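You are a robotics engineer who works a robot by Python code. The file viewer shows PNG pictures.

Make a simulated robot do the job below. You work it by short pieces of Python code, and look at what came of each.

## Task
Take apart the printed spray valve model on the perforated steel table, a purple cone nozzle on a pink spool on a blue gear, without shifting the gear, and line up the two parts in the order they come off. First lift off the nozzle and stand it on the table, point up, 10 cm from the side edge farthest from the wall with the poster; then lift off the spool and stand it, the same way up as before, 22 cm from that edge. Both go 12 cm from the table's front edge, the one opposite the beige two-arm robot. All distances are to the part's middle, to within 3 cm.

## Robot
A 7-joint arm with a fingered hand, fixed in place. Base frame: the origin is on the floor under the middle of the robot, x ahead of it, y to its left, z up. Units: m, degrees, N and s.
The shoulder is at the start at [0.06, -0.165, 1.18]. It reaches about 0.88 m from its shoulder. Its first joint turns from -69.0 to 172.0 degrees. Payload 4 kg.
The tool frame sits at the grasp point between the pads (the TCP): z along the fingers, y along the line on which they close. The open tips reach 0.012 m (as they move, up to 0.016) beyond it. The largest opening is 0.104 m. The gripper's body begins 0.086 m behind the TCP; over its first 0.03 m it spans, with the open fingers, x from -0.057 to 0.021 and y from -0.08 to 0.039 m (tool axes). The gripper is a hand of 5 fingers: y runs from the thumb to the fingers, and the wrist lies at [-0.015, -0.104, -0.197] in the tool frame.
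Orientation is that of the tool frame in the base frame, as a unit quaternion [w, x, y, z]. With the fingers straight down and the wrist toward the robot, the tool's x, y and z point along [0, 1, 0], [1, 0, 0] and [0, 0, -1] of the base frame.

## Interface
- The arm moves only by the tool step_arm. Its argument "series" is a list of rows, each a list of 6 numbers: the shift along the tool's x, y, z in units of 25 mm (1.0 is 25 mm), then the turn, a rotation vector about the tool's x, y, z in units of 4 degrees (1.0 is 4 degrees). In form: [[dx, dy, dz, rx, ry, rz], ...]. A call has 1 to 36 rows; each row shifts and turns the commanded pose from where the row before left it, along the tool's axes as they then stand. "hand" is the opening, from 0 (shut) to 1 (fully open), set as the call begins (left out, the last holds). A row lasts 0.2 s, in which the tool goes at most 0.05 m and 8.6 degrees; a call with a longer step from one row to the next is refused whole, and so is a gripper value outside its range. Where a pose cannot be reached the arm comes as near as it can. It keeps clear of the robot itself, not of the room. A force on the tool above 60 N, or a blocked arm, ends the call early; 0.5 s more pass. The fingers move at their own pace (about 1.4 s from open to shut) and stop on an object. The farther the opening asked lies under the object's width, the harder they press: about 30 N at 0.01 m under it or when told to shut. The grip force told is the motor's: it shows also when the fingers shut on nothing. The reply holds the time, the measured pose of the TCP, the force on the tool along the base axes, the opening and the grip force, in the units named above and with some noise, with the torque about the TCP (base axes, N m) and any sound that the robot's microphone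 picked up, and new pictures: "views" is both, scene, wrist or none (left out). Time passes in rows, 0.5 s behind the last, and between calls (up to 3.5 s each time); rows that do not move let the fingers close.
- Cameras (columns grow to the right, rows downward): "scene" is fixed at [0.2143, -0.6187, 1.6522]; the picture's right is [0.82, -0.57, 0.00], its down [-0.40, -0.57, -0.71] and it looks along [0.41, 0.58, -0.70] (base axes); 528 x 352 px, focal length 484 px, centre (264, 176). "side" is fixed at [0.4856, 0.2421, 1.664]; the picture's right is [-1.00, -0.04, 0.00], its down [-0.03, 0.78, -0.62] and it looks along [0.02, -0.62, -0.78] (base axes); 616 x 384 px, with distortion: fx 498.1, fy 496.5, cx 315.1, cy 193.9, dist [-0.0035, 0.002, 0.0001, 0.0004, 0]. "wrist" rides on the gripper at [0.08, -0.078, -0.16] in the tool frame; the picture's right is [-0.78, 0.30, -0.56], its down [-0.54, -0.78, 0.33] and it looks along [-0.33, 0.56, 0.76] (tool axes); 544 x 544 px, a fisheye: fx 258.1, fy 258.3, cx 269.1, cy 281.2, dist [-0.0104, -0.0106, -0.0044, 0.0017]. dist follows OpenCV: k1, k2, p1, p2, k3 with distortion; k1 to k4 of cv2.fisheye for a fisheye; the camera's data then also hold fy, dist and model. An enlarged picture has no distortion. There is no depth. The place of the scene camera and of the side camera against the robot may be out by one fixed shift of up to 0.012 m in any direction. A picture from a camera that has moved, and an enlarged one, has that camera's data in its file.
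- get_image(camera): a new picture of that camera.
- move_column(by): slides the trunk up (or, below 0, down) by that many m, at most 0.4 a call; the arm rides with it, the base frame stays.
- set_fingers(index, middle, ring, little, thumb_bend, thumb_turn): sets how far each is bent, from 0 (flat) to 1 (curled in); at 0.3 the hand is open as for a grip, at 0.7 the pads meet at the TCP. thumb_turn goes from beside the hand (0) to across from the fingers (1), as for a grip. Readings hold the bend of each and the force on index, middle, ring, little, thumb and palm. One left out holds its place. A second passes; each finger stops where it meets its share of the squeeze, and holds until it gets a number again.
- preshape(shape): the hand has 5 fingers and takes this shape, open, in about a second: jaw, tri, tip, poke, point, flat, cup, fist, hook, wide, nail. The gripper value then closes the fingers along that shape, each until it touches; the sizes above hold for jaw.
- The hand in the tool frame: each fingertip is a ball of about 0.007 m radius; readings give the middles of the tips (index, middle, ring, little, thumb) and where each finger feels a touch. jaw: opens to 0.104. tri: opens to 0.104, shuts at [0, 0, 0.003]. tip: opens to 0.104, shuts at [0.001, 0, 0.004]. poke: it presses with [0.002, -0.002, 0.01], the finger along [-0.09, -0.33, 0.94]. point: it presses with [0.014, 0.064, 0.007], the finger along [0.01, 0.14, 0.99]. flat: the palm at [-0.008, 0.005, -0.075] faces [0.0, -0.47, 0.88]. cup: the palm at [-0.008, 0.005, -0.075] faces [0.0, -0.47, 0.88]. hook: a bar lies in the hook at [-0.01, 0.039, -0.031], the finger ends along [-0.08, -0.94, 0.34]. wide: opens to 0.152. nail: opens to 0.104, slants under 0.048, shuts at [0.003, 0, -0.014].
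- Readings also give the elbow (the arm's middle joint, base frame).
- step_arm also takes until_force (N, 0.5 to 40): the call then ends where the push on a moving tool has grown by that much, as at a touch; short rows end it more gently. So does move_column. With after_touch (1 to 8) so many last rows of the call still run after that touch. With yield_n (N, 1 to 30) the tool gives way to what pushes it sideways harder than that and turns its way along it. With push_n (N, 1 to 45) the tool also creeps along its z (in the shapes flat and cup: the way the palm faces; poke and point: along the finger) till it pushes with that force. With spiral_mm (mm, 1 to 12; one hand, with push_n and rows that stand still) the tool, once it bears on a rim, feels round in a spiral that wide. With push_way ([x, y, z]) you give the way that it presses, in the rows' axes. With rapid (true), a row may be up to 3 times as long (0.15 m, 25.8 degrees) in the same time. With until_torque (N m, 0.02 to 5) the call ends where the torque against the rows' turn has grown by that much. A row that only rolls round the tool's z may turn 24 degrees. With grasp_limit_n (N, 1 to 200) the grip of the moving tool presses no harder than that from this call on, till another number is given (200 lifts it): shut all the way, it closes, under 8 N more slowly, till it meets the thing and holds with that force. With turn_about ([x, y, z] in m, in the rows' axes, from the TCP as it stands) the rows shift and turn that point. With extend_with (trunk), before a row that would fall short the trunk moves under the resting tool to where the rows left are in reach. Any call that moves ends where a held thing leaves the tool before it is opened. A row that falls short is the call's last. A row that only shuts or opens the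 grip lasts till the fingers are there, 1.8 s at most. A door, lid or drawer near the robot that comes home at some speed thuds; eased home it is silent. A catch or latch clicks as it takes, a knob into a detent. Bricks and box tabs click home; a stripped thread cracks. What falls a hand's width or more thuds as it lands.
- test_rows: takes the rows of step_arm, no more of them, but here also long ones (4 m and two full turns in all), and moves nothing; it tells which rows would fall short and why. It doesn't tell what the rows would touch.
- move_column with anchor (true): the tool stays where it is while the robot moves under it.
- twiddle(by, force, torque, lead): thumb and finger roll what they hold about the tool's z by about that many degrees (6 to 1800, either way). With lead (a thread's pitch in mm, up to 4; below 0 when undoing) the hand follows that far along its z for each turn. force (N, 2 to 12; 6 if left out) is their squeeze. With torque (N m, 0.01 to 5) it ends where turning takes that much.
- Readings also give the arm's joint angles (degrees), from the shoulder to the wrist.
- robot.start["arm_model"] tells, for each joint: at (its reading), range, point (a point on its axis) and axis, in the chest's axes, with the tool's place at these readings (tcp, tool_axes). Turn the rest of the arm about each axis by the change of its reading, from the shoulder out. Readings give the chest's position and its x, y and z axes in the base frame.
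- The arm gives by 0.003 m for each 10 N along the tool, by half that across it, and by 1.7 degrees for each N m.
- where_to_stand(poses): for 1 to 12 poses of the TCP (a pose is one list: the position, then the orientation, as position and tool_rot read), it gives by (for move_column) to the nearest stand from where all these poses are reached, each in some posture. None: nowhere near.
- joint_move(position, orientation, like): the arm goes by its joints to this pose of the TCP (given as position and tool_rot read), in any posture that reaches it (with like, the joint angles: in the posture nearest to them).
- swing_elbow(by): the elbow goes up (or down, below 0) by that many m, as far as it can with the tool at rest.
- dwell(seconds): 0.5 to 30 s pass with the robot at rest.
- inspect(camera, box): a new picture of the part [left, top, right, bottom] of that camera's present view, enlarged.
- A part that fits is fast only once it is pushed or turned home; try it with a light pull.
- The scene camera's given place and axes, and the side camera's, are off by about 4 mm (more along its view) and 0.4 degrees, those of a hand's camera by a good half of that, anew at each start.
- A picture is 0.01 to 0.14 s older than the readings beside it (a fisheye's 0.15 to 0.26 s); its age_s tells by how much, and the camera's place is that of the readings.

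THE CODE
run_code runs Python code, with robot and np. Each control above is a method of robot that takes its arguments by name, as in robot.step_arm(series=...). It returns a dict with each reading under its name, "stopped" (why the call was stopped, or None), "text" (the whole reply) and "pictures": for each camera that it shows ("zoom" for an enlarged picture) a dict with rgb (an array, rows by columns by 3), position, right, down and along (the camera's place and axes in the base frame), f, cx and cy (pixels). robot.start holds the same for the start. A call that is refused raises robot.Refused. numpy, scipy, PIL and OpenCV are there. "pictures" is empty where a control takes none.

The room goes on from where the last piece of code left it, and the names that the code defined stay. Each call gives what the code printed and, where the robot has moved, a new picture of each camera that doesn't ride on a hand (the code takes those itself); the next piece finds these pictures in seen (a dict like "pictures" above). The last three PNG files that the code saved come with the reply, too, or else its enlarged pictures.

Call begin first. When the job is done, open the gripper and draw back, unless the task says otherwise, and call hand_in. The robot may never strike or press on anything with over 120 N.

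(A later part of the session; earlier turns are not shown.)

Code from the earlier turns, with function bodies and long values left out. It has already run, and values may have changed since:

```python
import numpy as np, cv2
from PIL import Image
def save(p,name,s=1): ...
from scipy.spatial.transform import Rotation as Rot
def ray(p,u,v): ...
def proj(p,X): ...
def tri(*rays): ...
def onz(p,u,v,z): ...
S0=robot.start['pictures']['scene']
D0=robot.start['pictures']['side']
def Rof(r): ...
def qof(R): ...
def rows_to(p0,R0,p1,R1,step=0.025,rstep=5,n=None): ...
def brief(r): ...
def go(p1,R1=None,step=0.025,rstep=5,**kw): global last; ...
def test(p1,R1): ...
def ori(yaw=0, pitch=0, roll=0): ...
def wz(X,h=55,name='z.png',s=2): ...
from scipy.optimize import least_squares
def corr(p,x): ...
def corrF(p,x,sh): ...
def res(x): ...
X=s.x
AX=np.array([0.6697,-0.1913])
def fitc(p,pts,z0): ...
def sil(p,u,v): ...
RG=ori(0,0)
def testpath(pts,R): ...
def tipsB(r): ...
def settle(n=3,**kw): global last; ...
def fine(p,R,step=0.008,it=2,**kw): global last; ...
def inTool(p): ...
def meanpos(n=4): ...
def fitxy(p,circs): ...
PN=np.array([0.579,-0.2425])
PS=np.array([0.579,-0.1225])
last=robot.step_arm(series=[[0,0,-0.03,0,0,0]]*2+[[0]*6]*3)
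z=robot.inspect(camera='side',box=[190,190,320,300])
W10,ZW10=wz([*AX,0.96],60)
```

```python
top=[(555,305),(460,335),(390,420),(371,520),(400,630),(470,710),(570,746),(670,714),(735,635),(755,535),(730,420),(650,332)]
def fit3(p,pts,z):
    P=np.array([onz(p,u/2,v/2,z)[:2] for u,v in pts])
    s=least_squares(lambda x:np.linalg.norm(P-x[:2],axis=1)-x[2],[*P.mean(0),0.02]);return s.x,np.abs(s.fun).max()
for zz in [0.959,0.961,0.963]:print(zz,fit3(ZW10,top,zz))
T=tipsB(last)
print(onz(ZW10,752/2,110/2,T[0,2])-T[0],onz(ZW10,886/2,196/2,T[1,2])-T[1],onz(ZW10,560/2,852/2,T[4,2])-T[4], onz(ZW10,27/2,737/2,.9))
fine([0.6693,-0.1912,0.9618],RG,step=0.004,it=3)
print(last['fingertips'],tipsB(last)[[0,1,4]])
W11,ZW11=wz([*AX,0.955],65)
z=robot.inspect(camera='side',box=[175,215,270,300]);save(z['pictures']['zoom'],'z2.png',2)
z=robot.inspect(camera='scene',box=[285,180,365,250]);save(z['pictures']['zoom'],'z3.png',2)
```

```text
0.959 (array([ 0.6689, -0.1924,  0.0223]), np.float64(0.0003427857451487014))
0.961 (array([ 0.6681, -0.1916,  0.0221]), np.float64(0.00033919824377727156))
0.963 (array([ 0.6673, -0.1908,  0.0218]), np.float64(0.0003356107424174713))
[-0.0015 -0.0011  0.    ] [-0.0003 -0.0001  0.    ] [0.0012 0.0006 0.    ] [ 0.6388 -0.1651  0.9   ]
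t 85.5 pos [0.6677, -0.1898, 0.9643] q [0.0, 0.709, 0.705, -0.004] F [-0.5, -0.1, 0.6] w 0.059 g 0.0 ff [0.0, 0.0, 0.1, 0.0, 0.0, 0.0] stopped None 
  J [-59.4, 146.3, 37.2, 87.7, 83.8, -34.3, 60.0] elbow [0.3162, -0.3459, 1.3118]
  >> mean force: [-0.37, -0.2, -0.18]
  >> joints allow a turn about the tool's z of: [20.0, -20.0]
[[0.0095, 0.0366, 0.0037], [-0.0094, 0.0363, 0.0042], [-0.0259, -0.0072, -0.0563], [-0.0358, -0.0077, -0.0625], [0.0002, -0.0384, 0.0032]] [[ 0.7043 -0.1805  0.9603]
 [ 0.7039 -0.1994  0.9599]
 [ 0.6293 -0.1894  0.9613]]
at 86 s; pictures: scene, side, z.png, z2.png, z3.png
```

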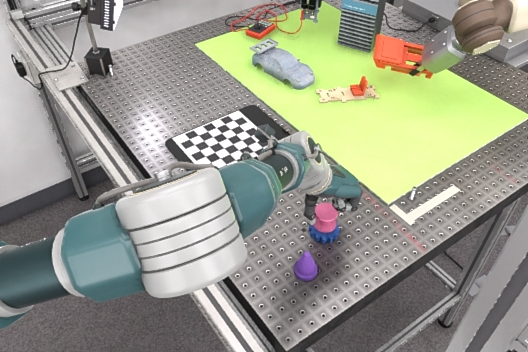

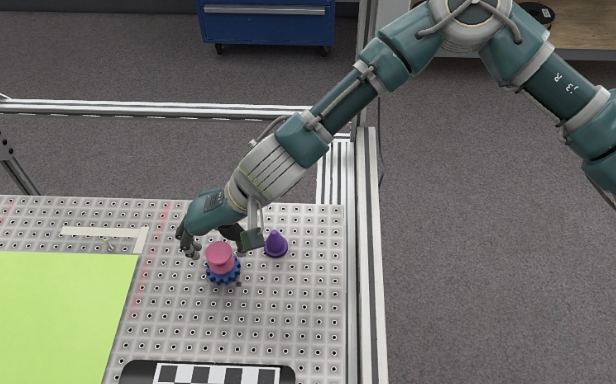

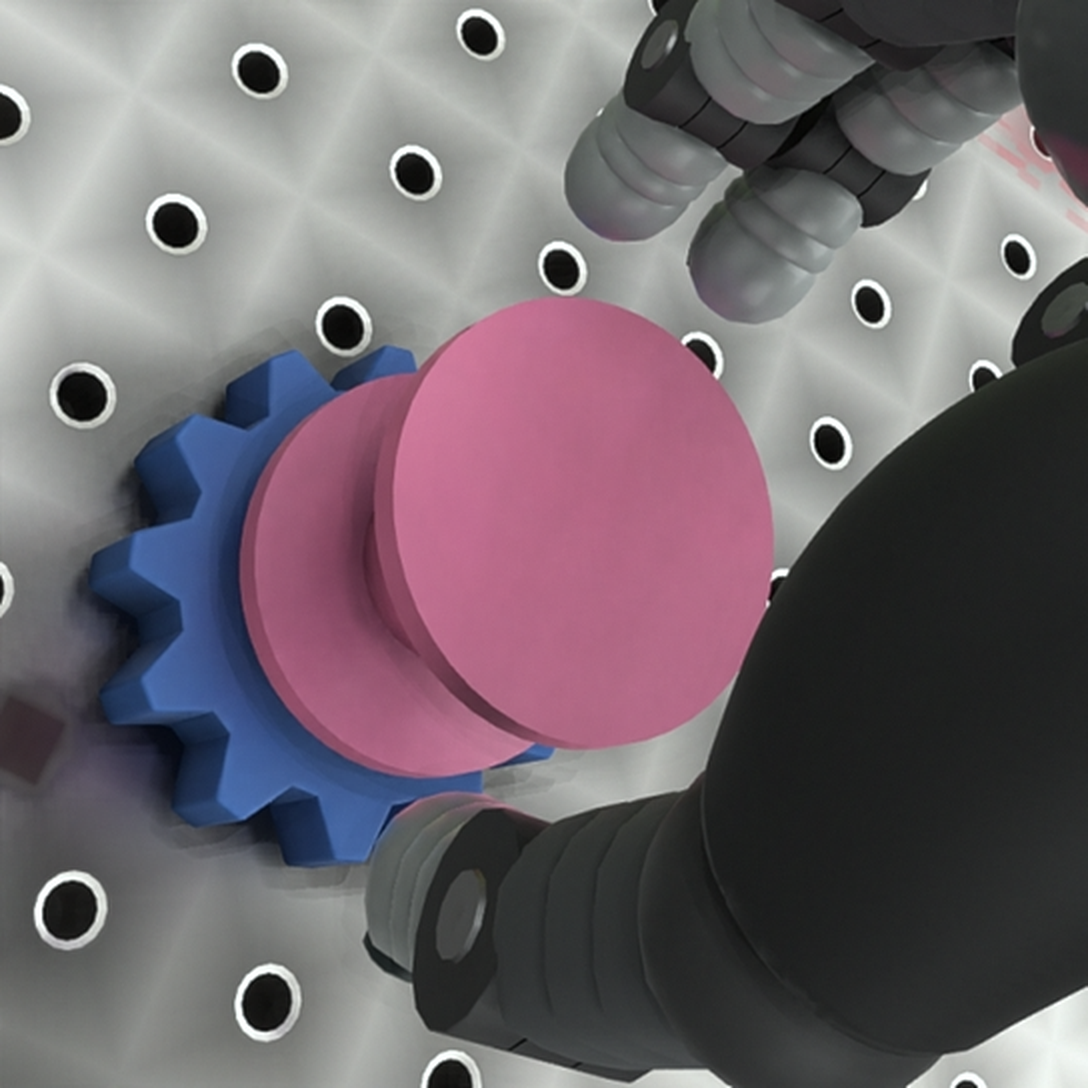

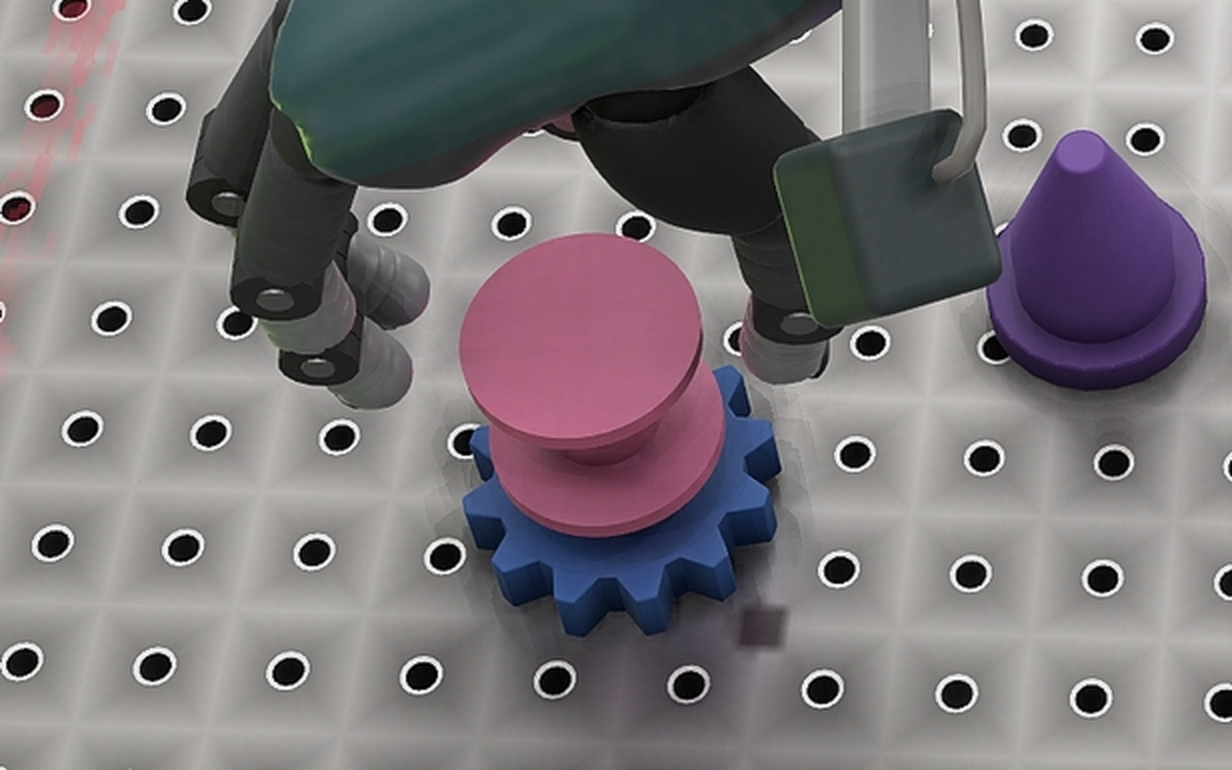

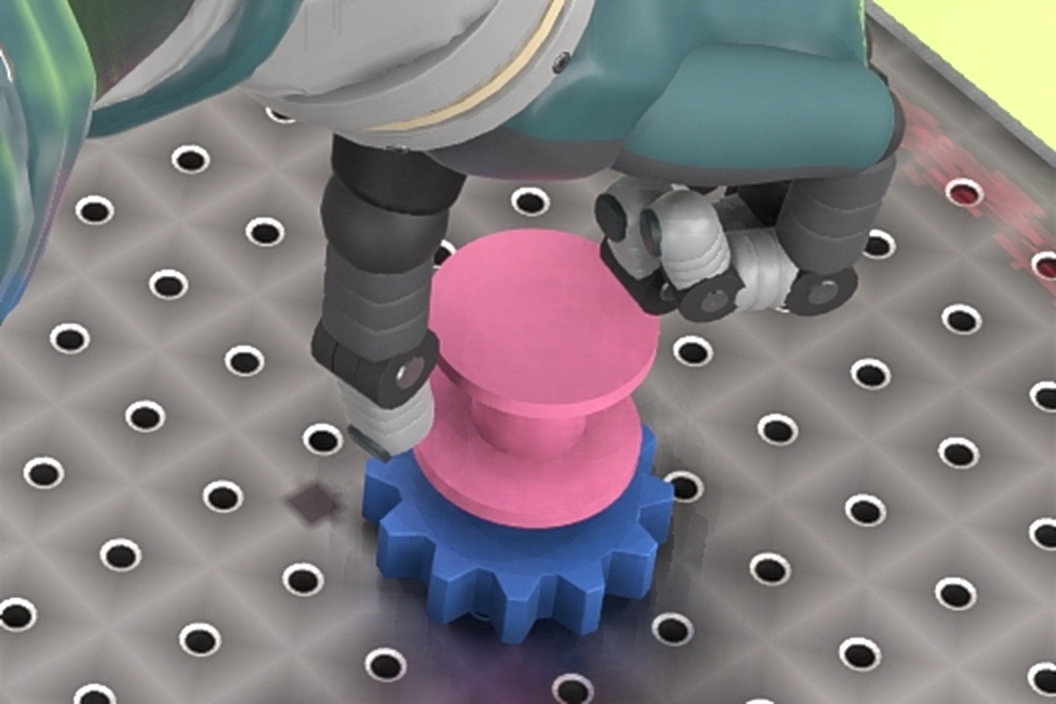

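```python
def nudge(p,R,gain=0.6,it=6,tol=0.0007):
    global last
    p=np.array(p)
    for i in range(it):
        e=p-np.array(last['position'])
        if np.abs(e).max()<tol:break
        R0=Rof(last);rv=np.degrees((R0.inv()*R).as_rotvec())*0.4/4
        d=R0.inv().apply(e*gain)/0.025
        last=robot.step_arm(series=[[float(x) for x in list(d)+list(rv)]]+[[0]*6]*3)
        print(last['position'],last['tool_rot'])
nudge([0.6684,-0.1912,0.9610],RG)
print(tipsB(last)[[0,1,4]])
W11,ZW11=wz([*AX,0.955],65)
z=robot.inspect(camera='side',box=[175,215,270,300]);save(z['pictures']['zoom'],'z2.png',2)
```

```text
[0.6691, -0.191, 0.9605] [-0.002, 0.706, 0.709, -0.001]
[0.6698, -0.1906, 0.9602] [0.0, 0.706, 0.708, 0.0]
[0.6682, -0.192, 0.9628] [0.0, 0.706, 0.708, 0.0]
[0.668, -0.1932, 0.96] [0.0, 0.709, 0.706, 0.0]
[0.6693, -0.1912, 0.9619] [0.001, 0.709, 0.706, 0.0]
[0.6676, -0.1919, 0.9602] [0.0, 0.705, 0.709, 0.0]
[[ 0.7041 -0.1822  0.9565]
 [ 0.704  -0.2011  0.956 ]
 [ 0.6292 -0.1919  0.957 ]]
at 91 s; pictures: scene, side, z.png, z2.png
```

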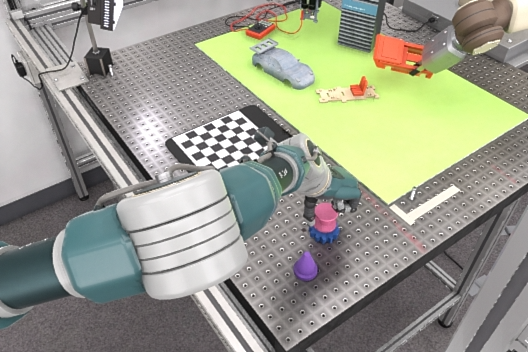

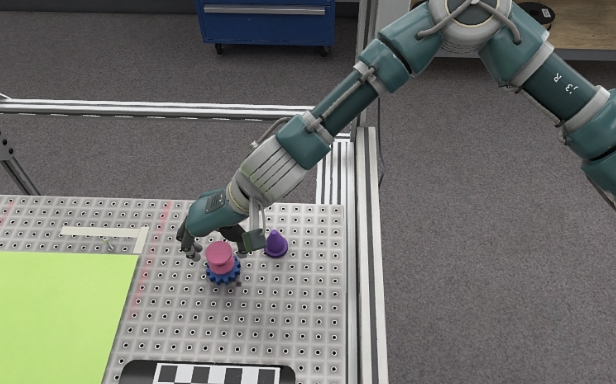

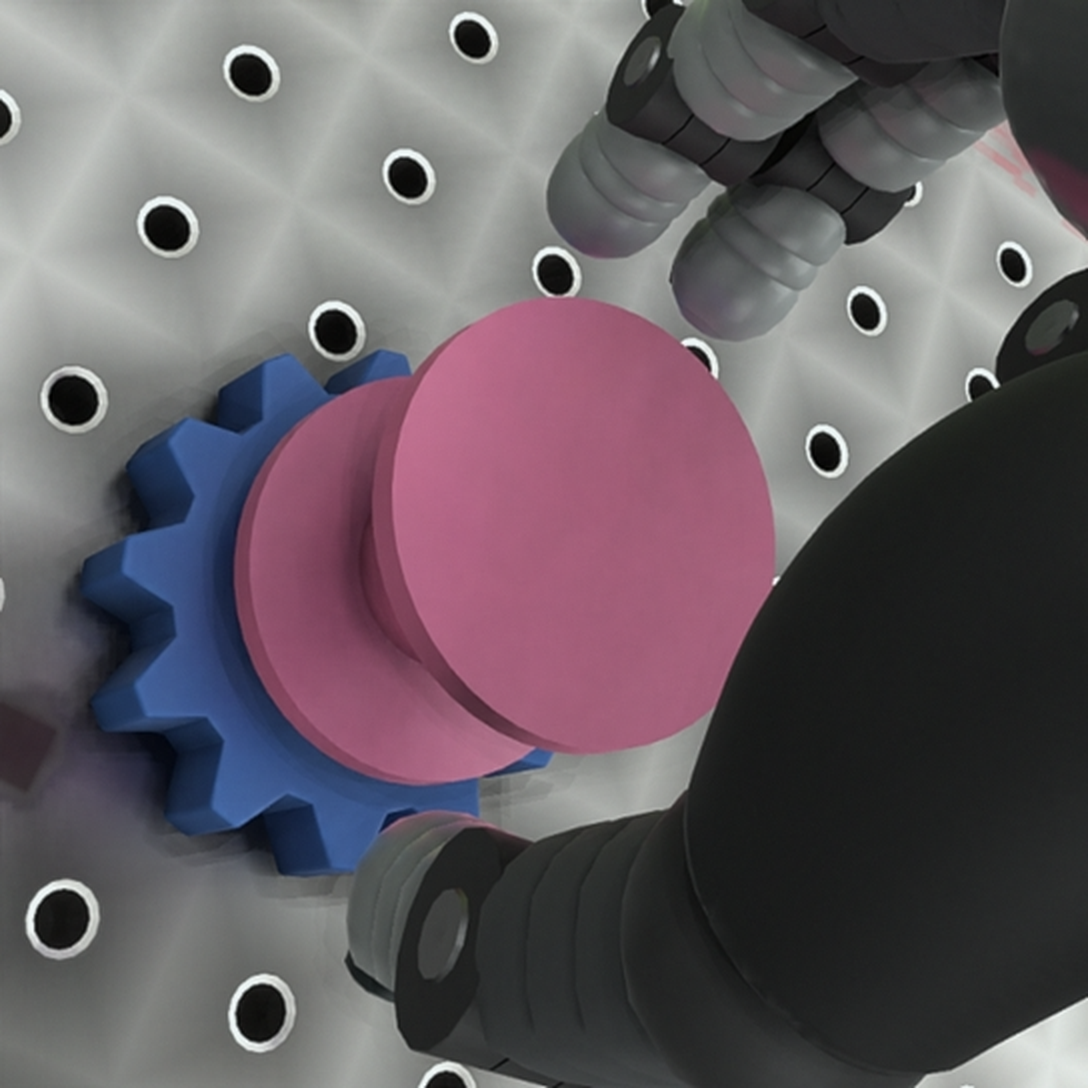

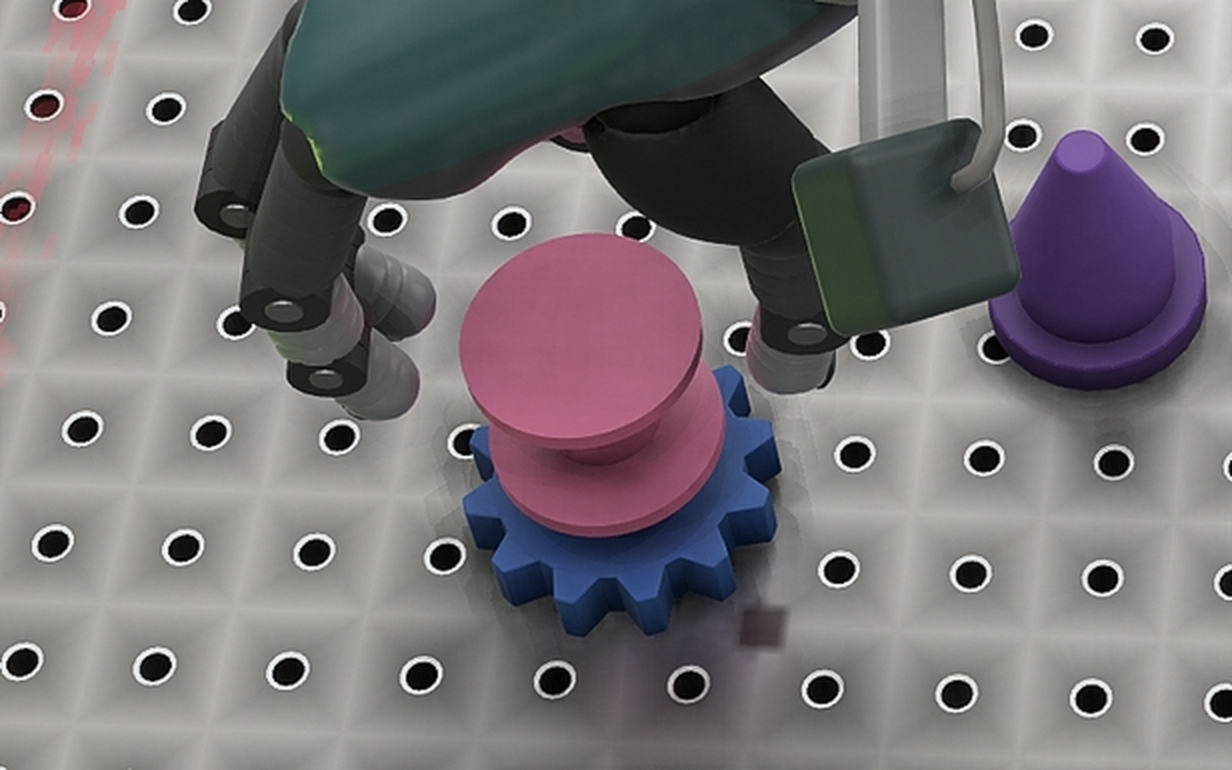

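```python
last=robot.step_arm(series=[[0]*6]*12,hand=0.0,grasp_limit_n=4);print(last['text']);print(tipsB(last)[[0,1,4]])
W12,ZW12=wz([*AX,0.955],65)
z=robot.inspect(camera='side',box=[175,215,270,300]);save(z['pictures']['zoom'],'z2.png',2)
z=robot.inspect(camera='scene',box=[285,180,365,250]);save(z['pictures']['zoom'],'z3.png',2)
```

```text
t: 94.5
position: [0.6676, -0.192, 0.9602]
tool_rot: [0.0, 0.705, 0.709, 0.0]
ft_force: [-0.2, 0.5, -0.9]
mean force: [0.11, -0.09, -0.03]
moment: [0.0, 0.0, -0.04]
gripper_width: 0.0284
grasp_force: 3.9
shape: tri
bend: [0.59, 0.6, 0.99, 1.0, 0.58, 1.0]
finger forces: [1.8, 1.6, 0.0, 0.0, 3.5, 0.0]
fingertips: [[0.0075, 0.0209, 0.0039], [-0.0086, 0.0196, 0.0042], [-0.0248, -0.0062, -0.0618], [-0.0363, -0.0066, -0.067], [0.0014, -0.0236, 0.0035]]
touch: [[0.0071, 0.0187, -0.0013], [-0.0065, 0.0167, 0.0019], -, -, [0.0012, -0.018, 0.0022]]
joint angles: [-59.6, 145.9, 37.0, 88.3, 82.5, -33.3, 60.8]
elbow: [0.3168, -0.3482, 1.3112]
joints allow a turn about the tool's z of: [20.0, -20.0]
trunk travel left (down, up): [-0.675, 0.235]
chest position: [0.0032, -0.0033, 1.1802]
chest axes: [[1.0, 0.0, -0.0031], [0.0, 1.0, 0.0026], [0.0031, -0.0026, 1.0]]
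[[ 0.6885 -0.1844  0.9563]
 [ 0.6872 -0.2005  0.956 ]
 [ 0.644  -0.1907  0.9567]]
at 95 s; pictures: scene, side, z.png, z2.png, z3.png
```

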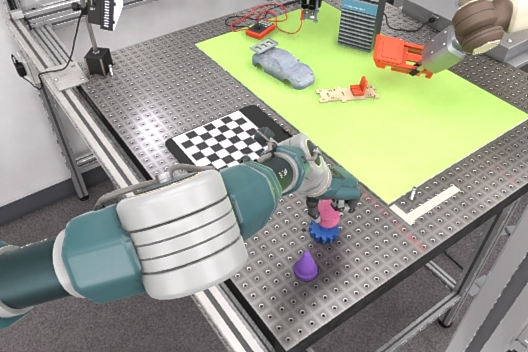

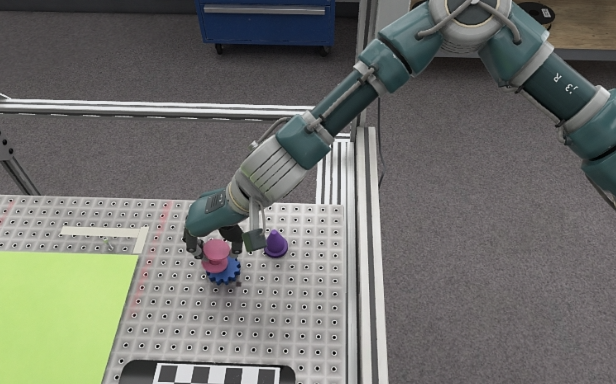

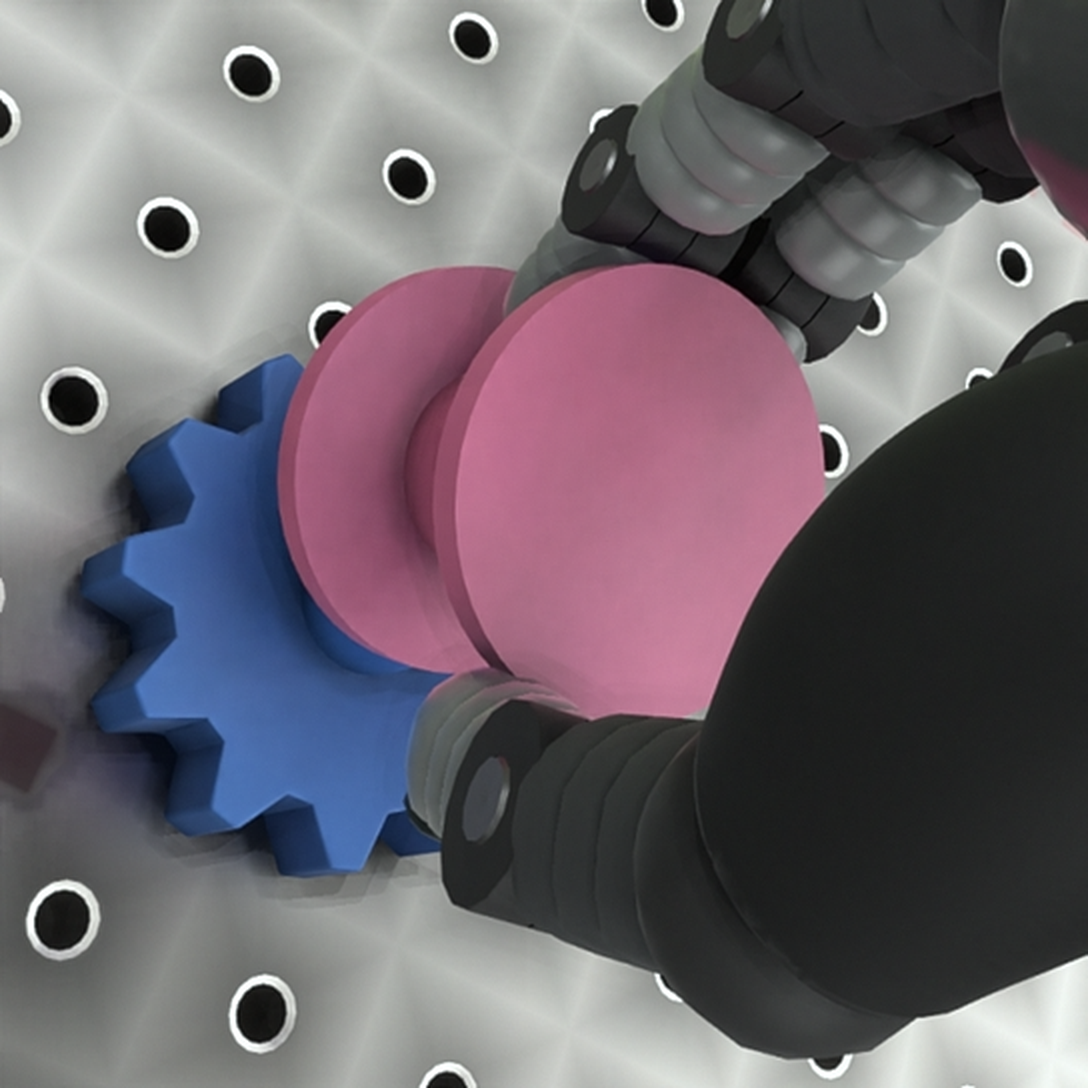

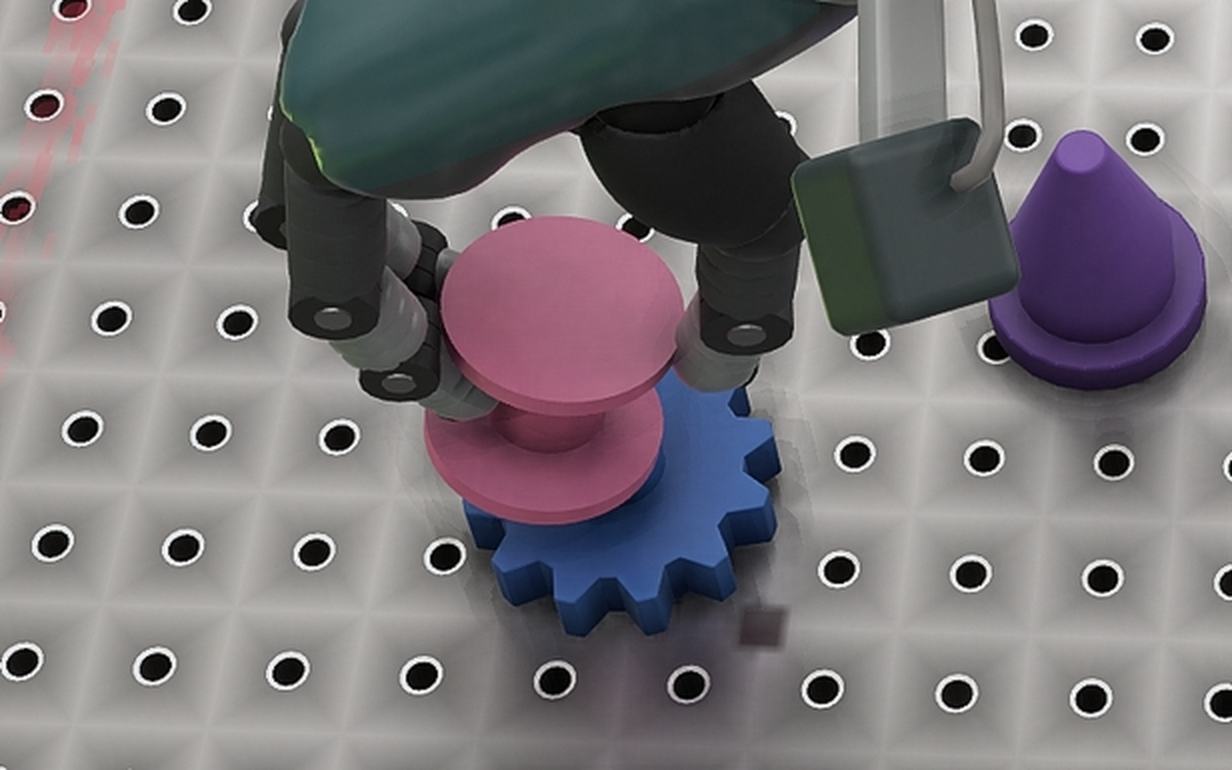

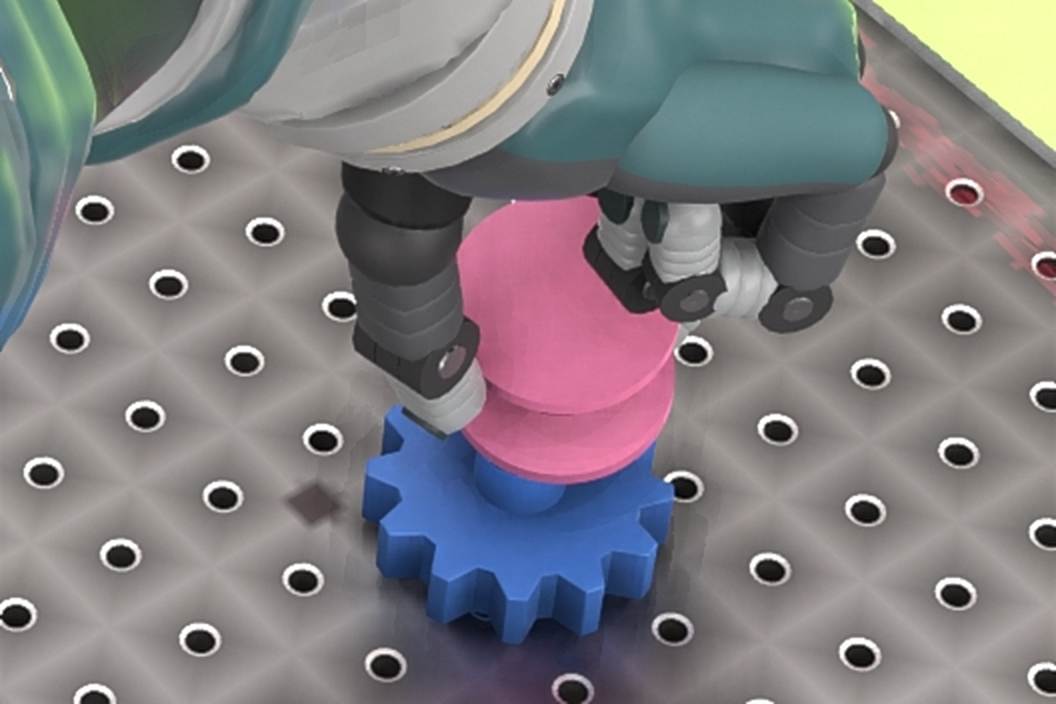

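```python
ZS12=z['pictures']['zoom']
zz=robot.inspect(camera='side',box=[175,215,270,300]);ZD12=zz['pictures']['zoom']
def circle(c,n,r,N=720):
    a=np.cross(n,[0,1,0]);a/=np.linalg.norm(a);b=np.cross(n,a);t=np.linspace(0,2*np.pi,N)
    return c+r*(np.outer(np.cos(t),a)+np.outer(np.sin(t),b))
def cres(p,pts,c,n,r):
    out=[]
    for u,v in pts:
        o,d=ray(p,u/2,v/2);P=o+d*((c-o)@n)/(d@n);out.append((np.linalg.norm(P-c)-r)*1000)
    return out
def fitspool(data,x0):
    # data: list of (pic, pts, depth below top, camera shift index)
    def f(x):
        n=np.array([x[3],x[4],1.]);n/=np.linalg.norm(n);r=[]
        for p,pts,dep,k in data:
            sh=np.zeros(3) if k==0 else x[5+3*(k-1):8+3*(k-1)]
            r+=cres(p,pts,x[:3]+sh-n*dep,n,0.022)
        r+=list(x[5:]*1000/3)
        return r
    s=least_squares(f,list(x0)+[0]*6);x=s.x;n=np.array([x[3],x[4],1.]);n/=np.linalg.norm(n)
    print('top',x[:3],'n',n,'tilt deg',np.degrees(np.arctan(x[3:5])),'maxres',np.abs(s.fun).max(),x[5:]);return x[:3],n
cS=lambda p:corrF(p,X[12:18],X[24:27]);cD=lambda p:corrF(p,X[18:24],X[24:27])
data=[(ZW12,[(655,264),(560,295),(485,380),(456,500),(475,610),(510,670),(740,297),(800,372),(824,470)],0,0),
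(ZW12,[(490,267),(410,282),(335,350),(296,460),(310,570),(365,645),(430,670)],0.032,0),
(cD(ZD12),[(555,216),(480,238),(441,300),(470,365),(560,402),(640,382),(683,320),(650,252)],0,1),
(cD(ZD12),[(427,420),(450,475),(545,512),(620,488),(662,420)],0.032,1),
(cS(ZS12),[(480,228),(520,203),(485,385),(560,413),(630,395),(676,335)],0,2),
(cS(ZS12),[(470,430),(510,465),(565,476),(630,455),(672,395)],0.032,2)]
cT,nT=fitspool(data,[0.67,-0.19,0.965,-0.3,0])
```

```text
top [ 0.6702 -0.1947  0.9669] n [-0.2397 -0.1726  0.9554] tilt deg [-14.0833 -10.2395] maxres 0.8083472217287925 [ 0.0023  0.0009 -0.0006  0.0011  0.0001  0.0006]
at 95 s; pictures: 139_zoom.png
```

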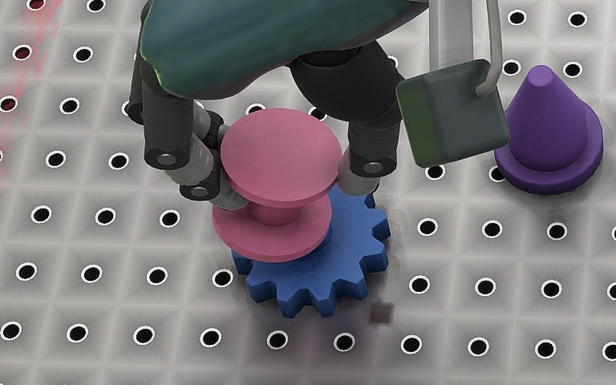

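```python
Rg0=Rof(last);pg0=np.array(last['position'])
nTool=Rg0.inv().apply(nT);cTool=Rg0.inv().apply(cT-pg0);print(nTool,cTool)
last=robot.step_arm(series=[[0,0,-0.06,0,0,0]]*4+[[0,0,-0.12,0,0,0]]*5+[[0]*6]*3);brief(last);print(last['fingertips'])
def spoolC(r): return np.array(r['position'])+Rof(r).apply(cTool),Rof(r).apply(nTool)
def overlay(p,c,n,name,s=2):
    im=cv2.resize(p['rgb'],None,fx=s,fy=s,interpolation=cv2.INTER_CUBIC).copy()
    for dep in [0,0.032]:
        for u,v in proj(p,circle(c-n*dep,n,0.022,90))*s: cv2.circle(im,(int(u),int(v)),2,(255,255,0),-1)
    Image.fromarray(im).save(name)
c,n=spoolC(last)
W13,ZW13=wz(c-[0,0,0.01],65);overlay(ZW13,c,n,'z.png')
z=robot.inspect(camera='side',box=[165,200,275,300]);overlay(cD(z['pictures']['zoom']),c+[0.0023,0.0009,-0.0006],n,'z2.png')
```

```text
[-0.1712 -0.2407 -0.9554] [-0.0027  0.0026 -0.0067]
t 97.0 pos [0.6688, -0.1916, 0.9804] q [0.0, 0.705, 0.709, 0.0] F [0.4, 0.6, -0.5] w 0.0275 g 4.4 ff [2.1, 1.5, 0.1, 0.0, 3.6, 0.1] stopped None 
  J [-57.6, 145.4, 37.8, 88.3, 85.7, -35.1, 57.6] elbow [0.31, -0.3503, 1.3205]
  >> mean force: [0.21, -0.19, 0.16]
  >> touch: [[0.0072, 0.0188, -0.0024], [-0.0074, 0.0166, 0.0023], -, -, [0.0015, -0.0174, 0.002]]
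  >> joints allow a turn about the tool's z of: [30.0, -60.0]
[[0.0088, 0.021, 0.0035], [-0.009, 0.0193, 0.0042], [-0.0248, -0.0062, -0.0618], [-0.0363, -0.0066, -0.067], [0.0014, -0.0236, 0.0035]]
at 97 s; pictures: scene, side, z.png, z2.png
```

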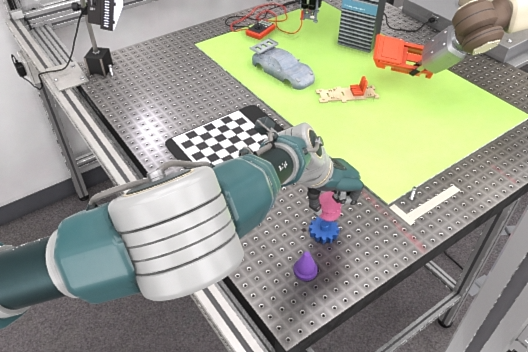

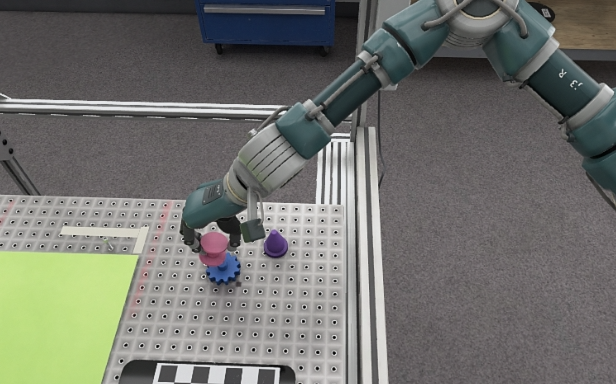

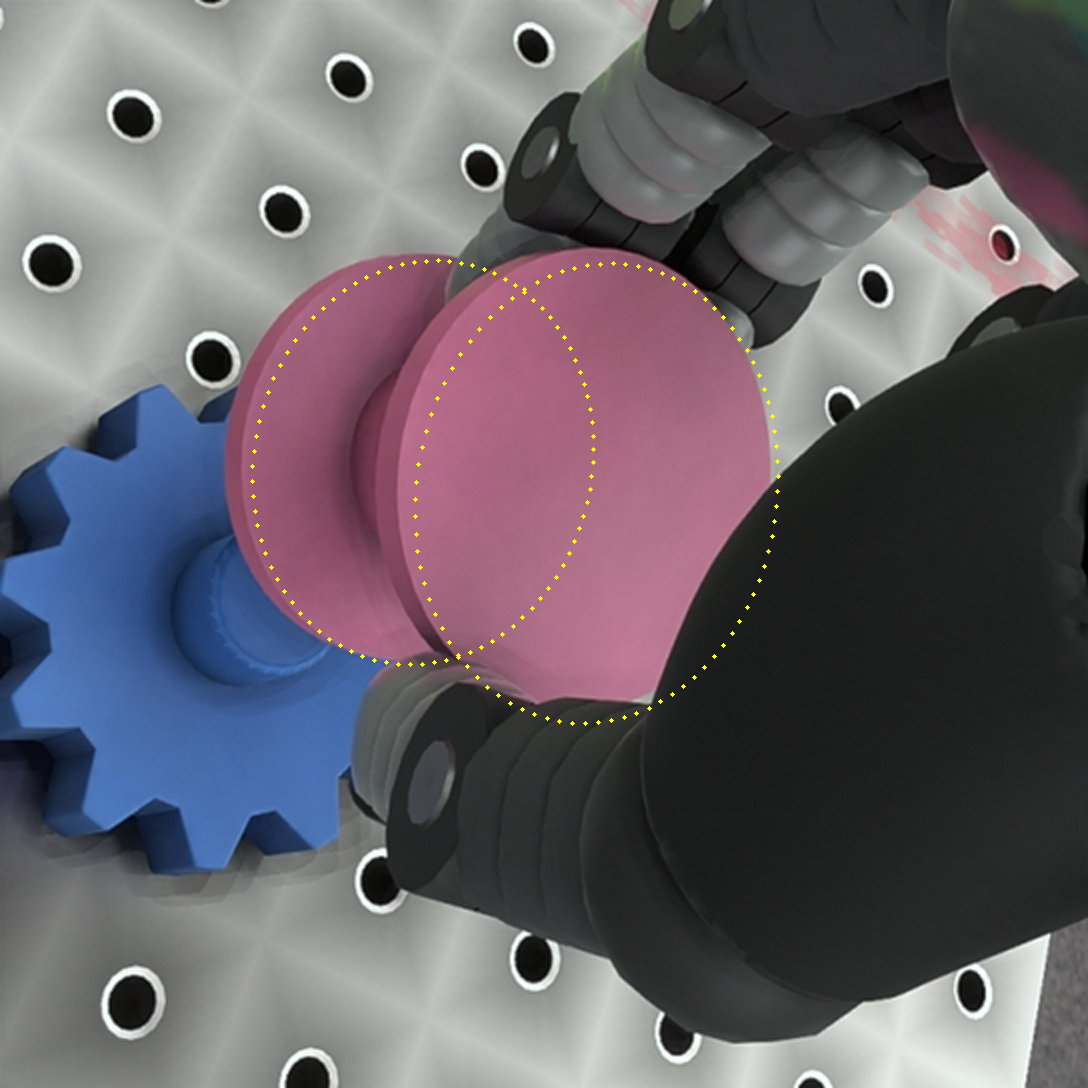

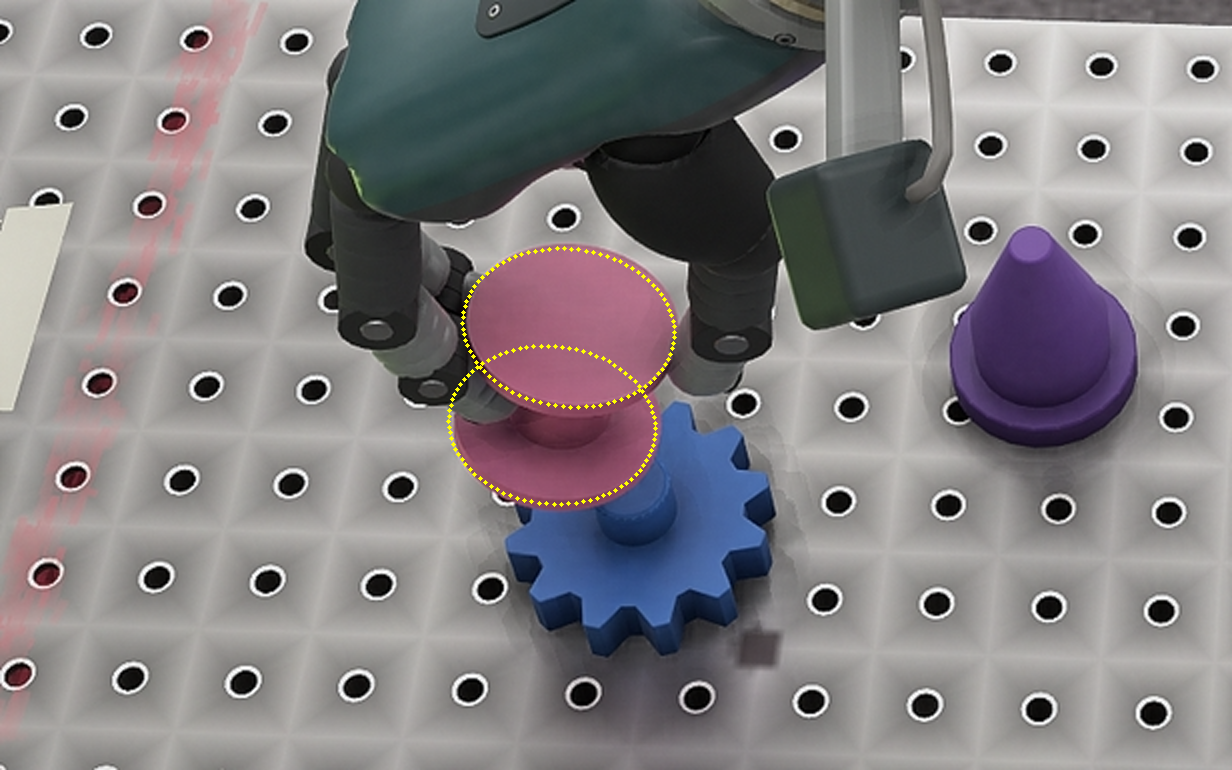

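```python
def upright(R,nTool):
    n=R.apply(nTool);ax=np.cross(n,[0,0,1]);ang=np.arcsin(np.linalg.norm(ax))
    return Rot.from_rotvec(ax/np.linalg.norm(ax)*ang)*R
for yaw in [0,15,30]:
    RP=Rot.from_euler('z',yaw,degrees=True)*upright(RG,nTool)
    pP=np.array([*PS,0.936])-RP.apply(cTool)
    rows=rows_to(last['position'],Rof(last),[0.669,-0.1916,1.0],RG,0.05,8)+rows_to([0.669,-0.1916,1.0],RG,pP+[0,0,0.06],RP,0.03,5)+rows_to(pP+[0,0,0.06],RP,pP,RP,0.02,8)
    print(yaw,pP,'wrist',pP+RP.apply([-0.015,-0.104,-0.197]),robot.test_rows(series=rows)['text'])
```

```text
0 [ 0.5748 -0.121   0.9297] wrist [ 0.5216 -0.0998  1.1455] would fall short: row 7, 8 (row 7: joint 1, 2 at its end (1 is at the shoulder); short by 0.02 m and 0.0 degrees; another posture of the arm reaches the last pose; with extend_with the robot looks for a place from which the rows are in reach)
fingertips at the last pose, as now bent (base frame): [[0.593, -0.112, 0.92], [0.592, -0.13, 0.923], [0.584, -0.134, 0.995], [0.584, -0.143, 1.002], [0.55, -0.12, 0.933]]
15 [ 0.5745 -0.1221  0.9297] wrist [ 0.5177 -0.1154  1.1455] every row is in reach
fingertips at the last pose, as now bent (base frame): [[0.591, -0.109, 0.92], [0.593, -0.126, 0.923], [0.587, -0.132, 0.995], [0.59, -0.141, 1.002], [0.551, -0.127, 0.933]]
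30 [ 0.5746 -0.1233  0.9297] wrist [ 0.5179 -0.1316  1.1455] every row is in reach
fingertips at the last pose, as now bent (base frame): [[0.587, -0.106, 0.92], [0.594, -0.122, 0.923], [0.589, -0.129, 0.995], [0.594, -0.138, 1.002], [0.553, -0.134, 0.933]]
at 97 s; pictures: scene, side
```

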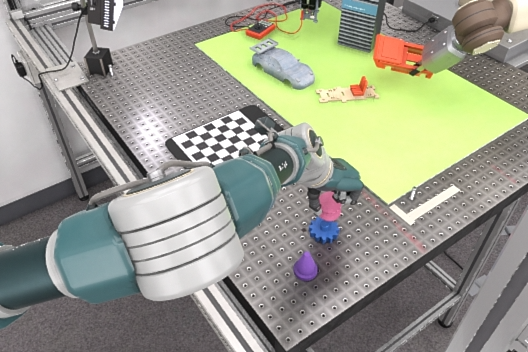

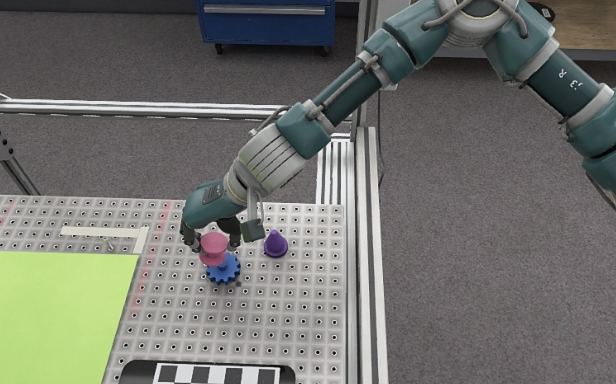

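```python
RP=Rot.from_euler('z',35,degrees=True)*upright(RG,nTool)
pP=np.array([*PS,0.936])-RP.apply(cTool)
go([0.669,-0.1916,1.0],RG,step=0.005)
go(pP+[0,0,0.065],RP,step=0.008,rstep=2.5)
go(pP+[0,0,0.02],RP,step=0.006);settle(3);brief(last)
c,n=spoolC(last);print(c,n)
W14,ZW14=wz(c-[0,0,0.01],65);overlay(ZW14,c,n,'z.png')
def fz(cam,Xp,h=40):
    P=D0 if cam=='side' else S0
    P=cD(P) if cam=='side' else cS(P)
    u,v=proj(P,Xp)[0]
    z=robot.inspect(camera=cam,box=[int(u-h),int(v-h),int(u+h),int(v+h)])['pictures']['zoom']
    return cD(z) if cam=='side' else cS(z)
ZD14=fz('side',c-[0,0,0.015]);overlay(ZD14,c,n,'z2.png')
ZS14=fz('scene',c-[0,0,0.015]);overlay(ZS14,c,n,'z3.png')
```

```text
t 98.3 pos [0.6672, -0.1903, 1.0026] q [0.0, 0.709, 0.705, 0.0] F [0.1, -0.4, -0.4] w 0.0276 g 4.1 ff [2.1, 1.5, 0.0, 0.0, 3.6, 0.0] stopped None 
  J [-55.6, 145.1, 38.6, 88.3, 88.3, -37.2, 55.6] elbow [0.303, -0.3502, 1.327]
  >> touch: [[0.0068, 0.0196, -0.0028], [-0.0066, 0.0165, 0.0022], -, -, [0.0007, -0.0185, 0.0022]]
  >> joints allow a turn about the tool's z of: [30.0, -60.0]
t 102.0 pos [0.5752, -0.1234, 0.9937] q [0.019, 0.455, 0.878, -0.148] F [-0.5, -0.3, 0.1] w 0.0278 g 4.2 ff [2.7, 1.7, 0.0, 0.0, 4.1, 0.1] stopped None 
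  J [-54.1, 146.9, 44.3, 99.3, 99.3, -45.0, 20.3] elbow [0.3053, -0.3382, 1.3404]
  >> touch: [[0.0069, 0.0172, -0.001], [-0.0075, 0.0163, 0.0022], -, -, [0.0004, -0.018, 0.0018]]
  >> joints allow a turn about the tool's z of: [40.0, -40.0]
t 104.0 pos [0.5769, -0.1247, 0.9487] q [0.023, 0.456, 0.877, -0.149] F [-0.7, 0.1, -0.2] w 0.0278 g 4.5 ff [2.7, 1.9, 0.0, 0.0, 4.1, 0.1] stopped None 
  J [-59.6, 146.9, 44.4, 99.2, 91.9, -42.4, 25.0] elbow [0.3194, -0.3389, 1.3148]
  >> touch: [[0.0068, 0.0182, 0.0004], [-0.0067, 0.0161, 0.0016], -, -, [0.0008, -0.0182, 0.0019]]
  >> joints allow a turn about the tool's z of: [20.0, -30.0]
t 104.7 pos [0.5768, -0.1247, 0.9489] q [0.023, 0.456, 0.877, -0.149] F [1.0, 0.1, -0.2] w 0.0278 g 4.1 ff [2.8, 1.9, 0.0, 0.1, 4.2, 0.0] stopped None 
  J [-59.6, 146.9, 44.4, 99.2, 91.9, -42.4, 25.0] elbow [0.3204, -0.3412, 1.3156]
  >> mean force: [-0.08, 0.22, -0.09]
  >> touch: [[0.0075, 0.0184, -0.0009], [-0.0067, 0.0157, 0.0013], -, -, [0.0018, -0.018, 0.0015]]
  >> joints allow a turn about the tool's z of: [20.0, -30.0]
[ 0.5811 -0.1235  0.9552] [-0.003   0.0041  1.    ]
at 105 s; pictures: scene, side, z.png, z2.png, z3.png
```

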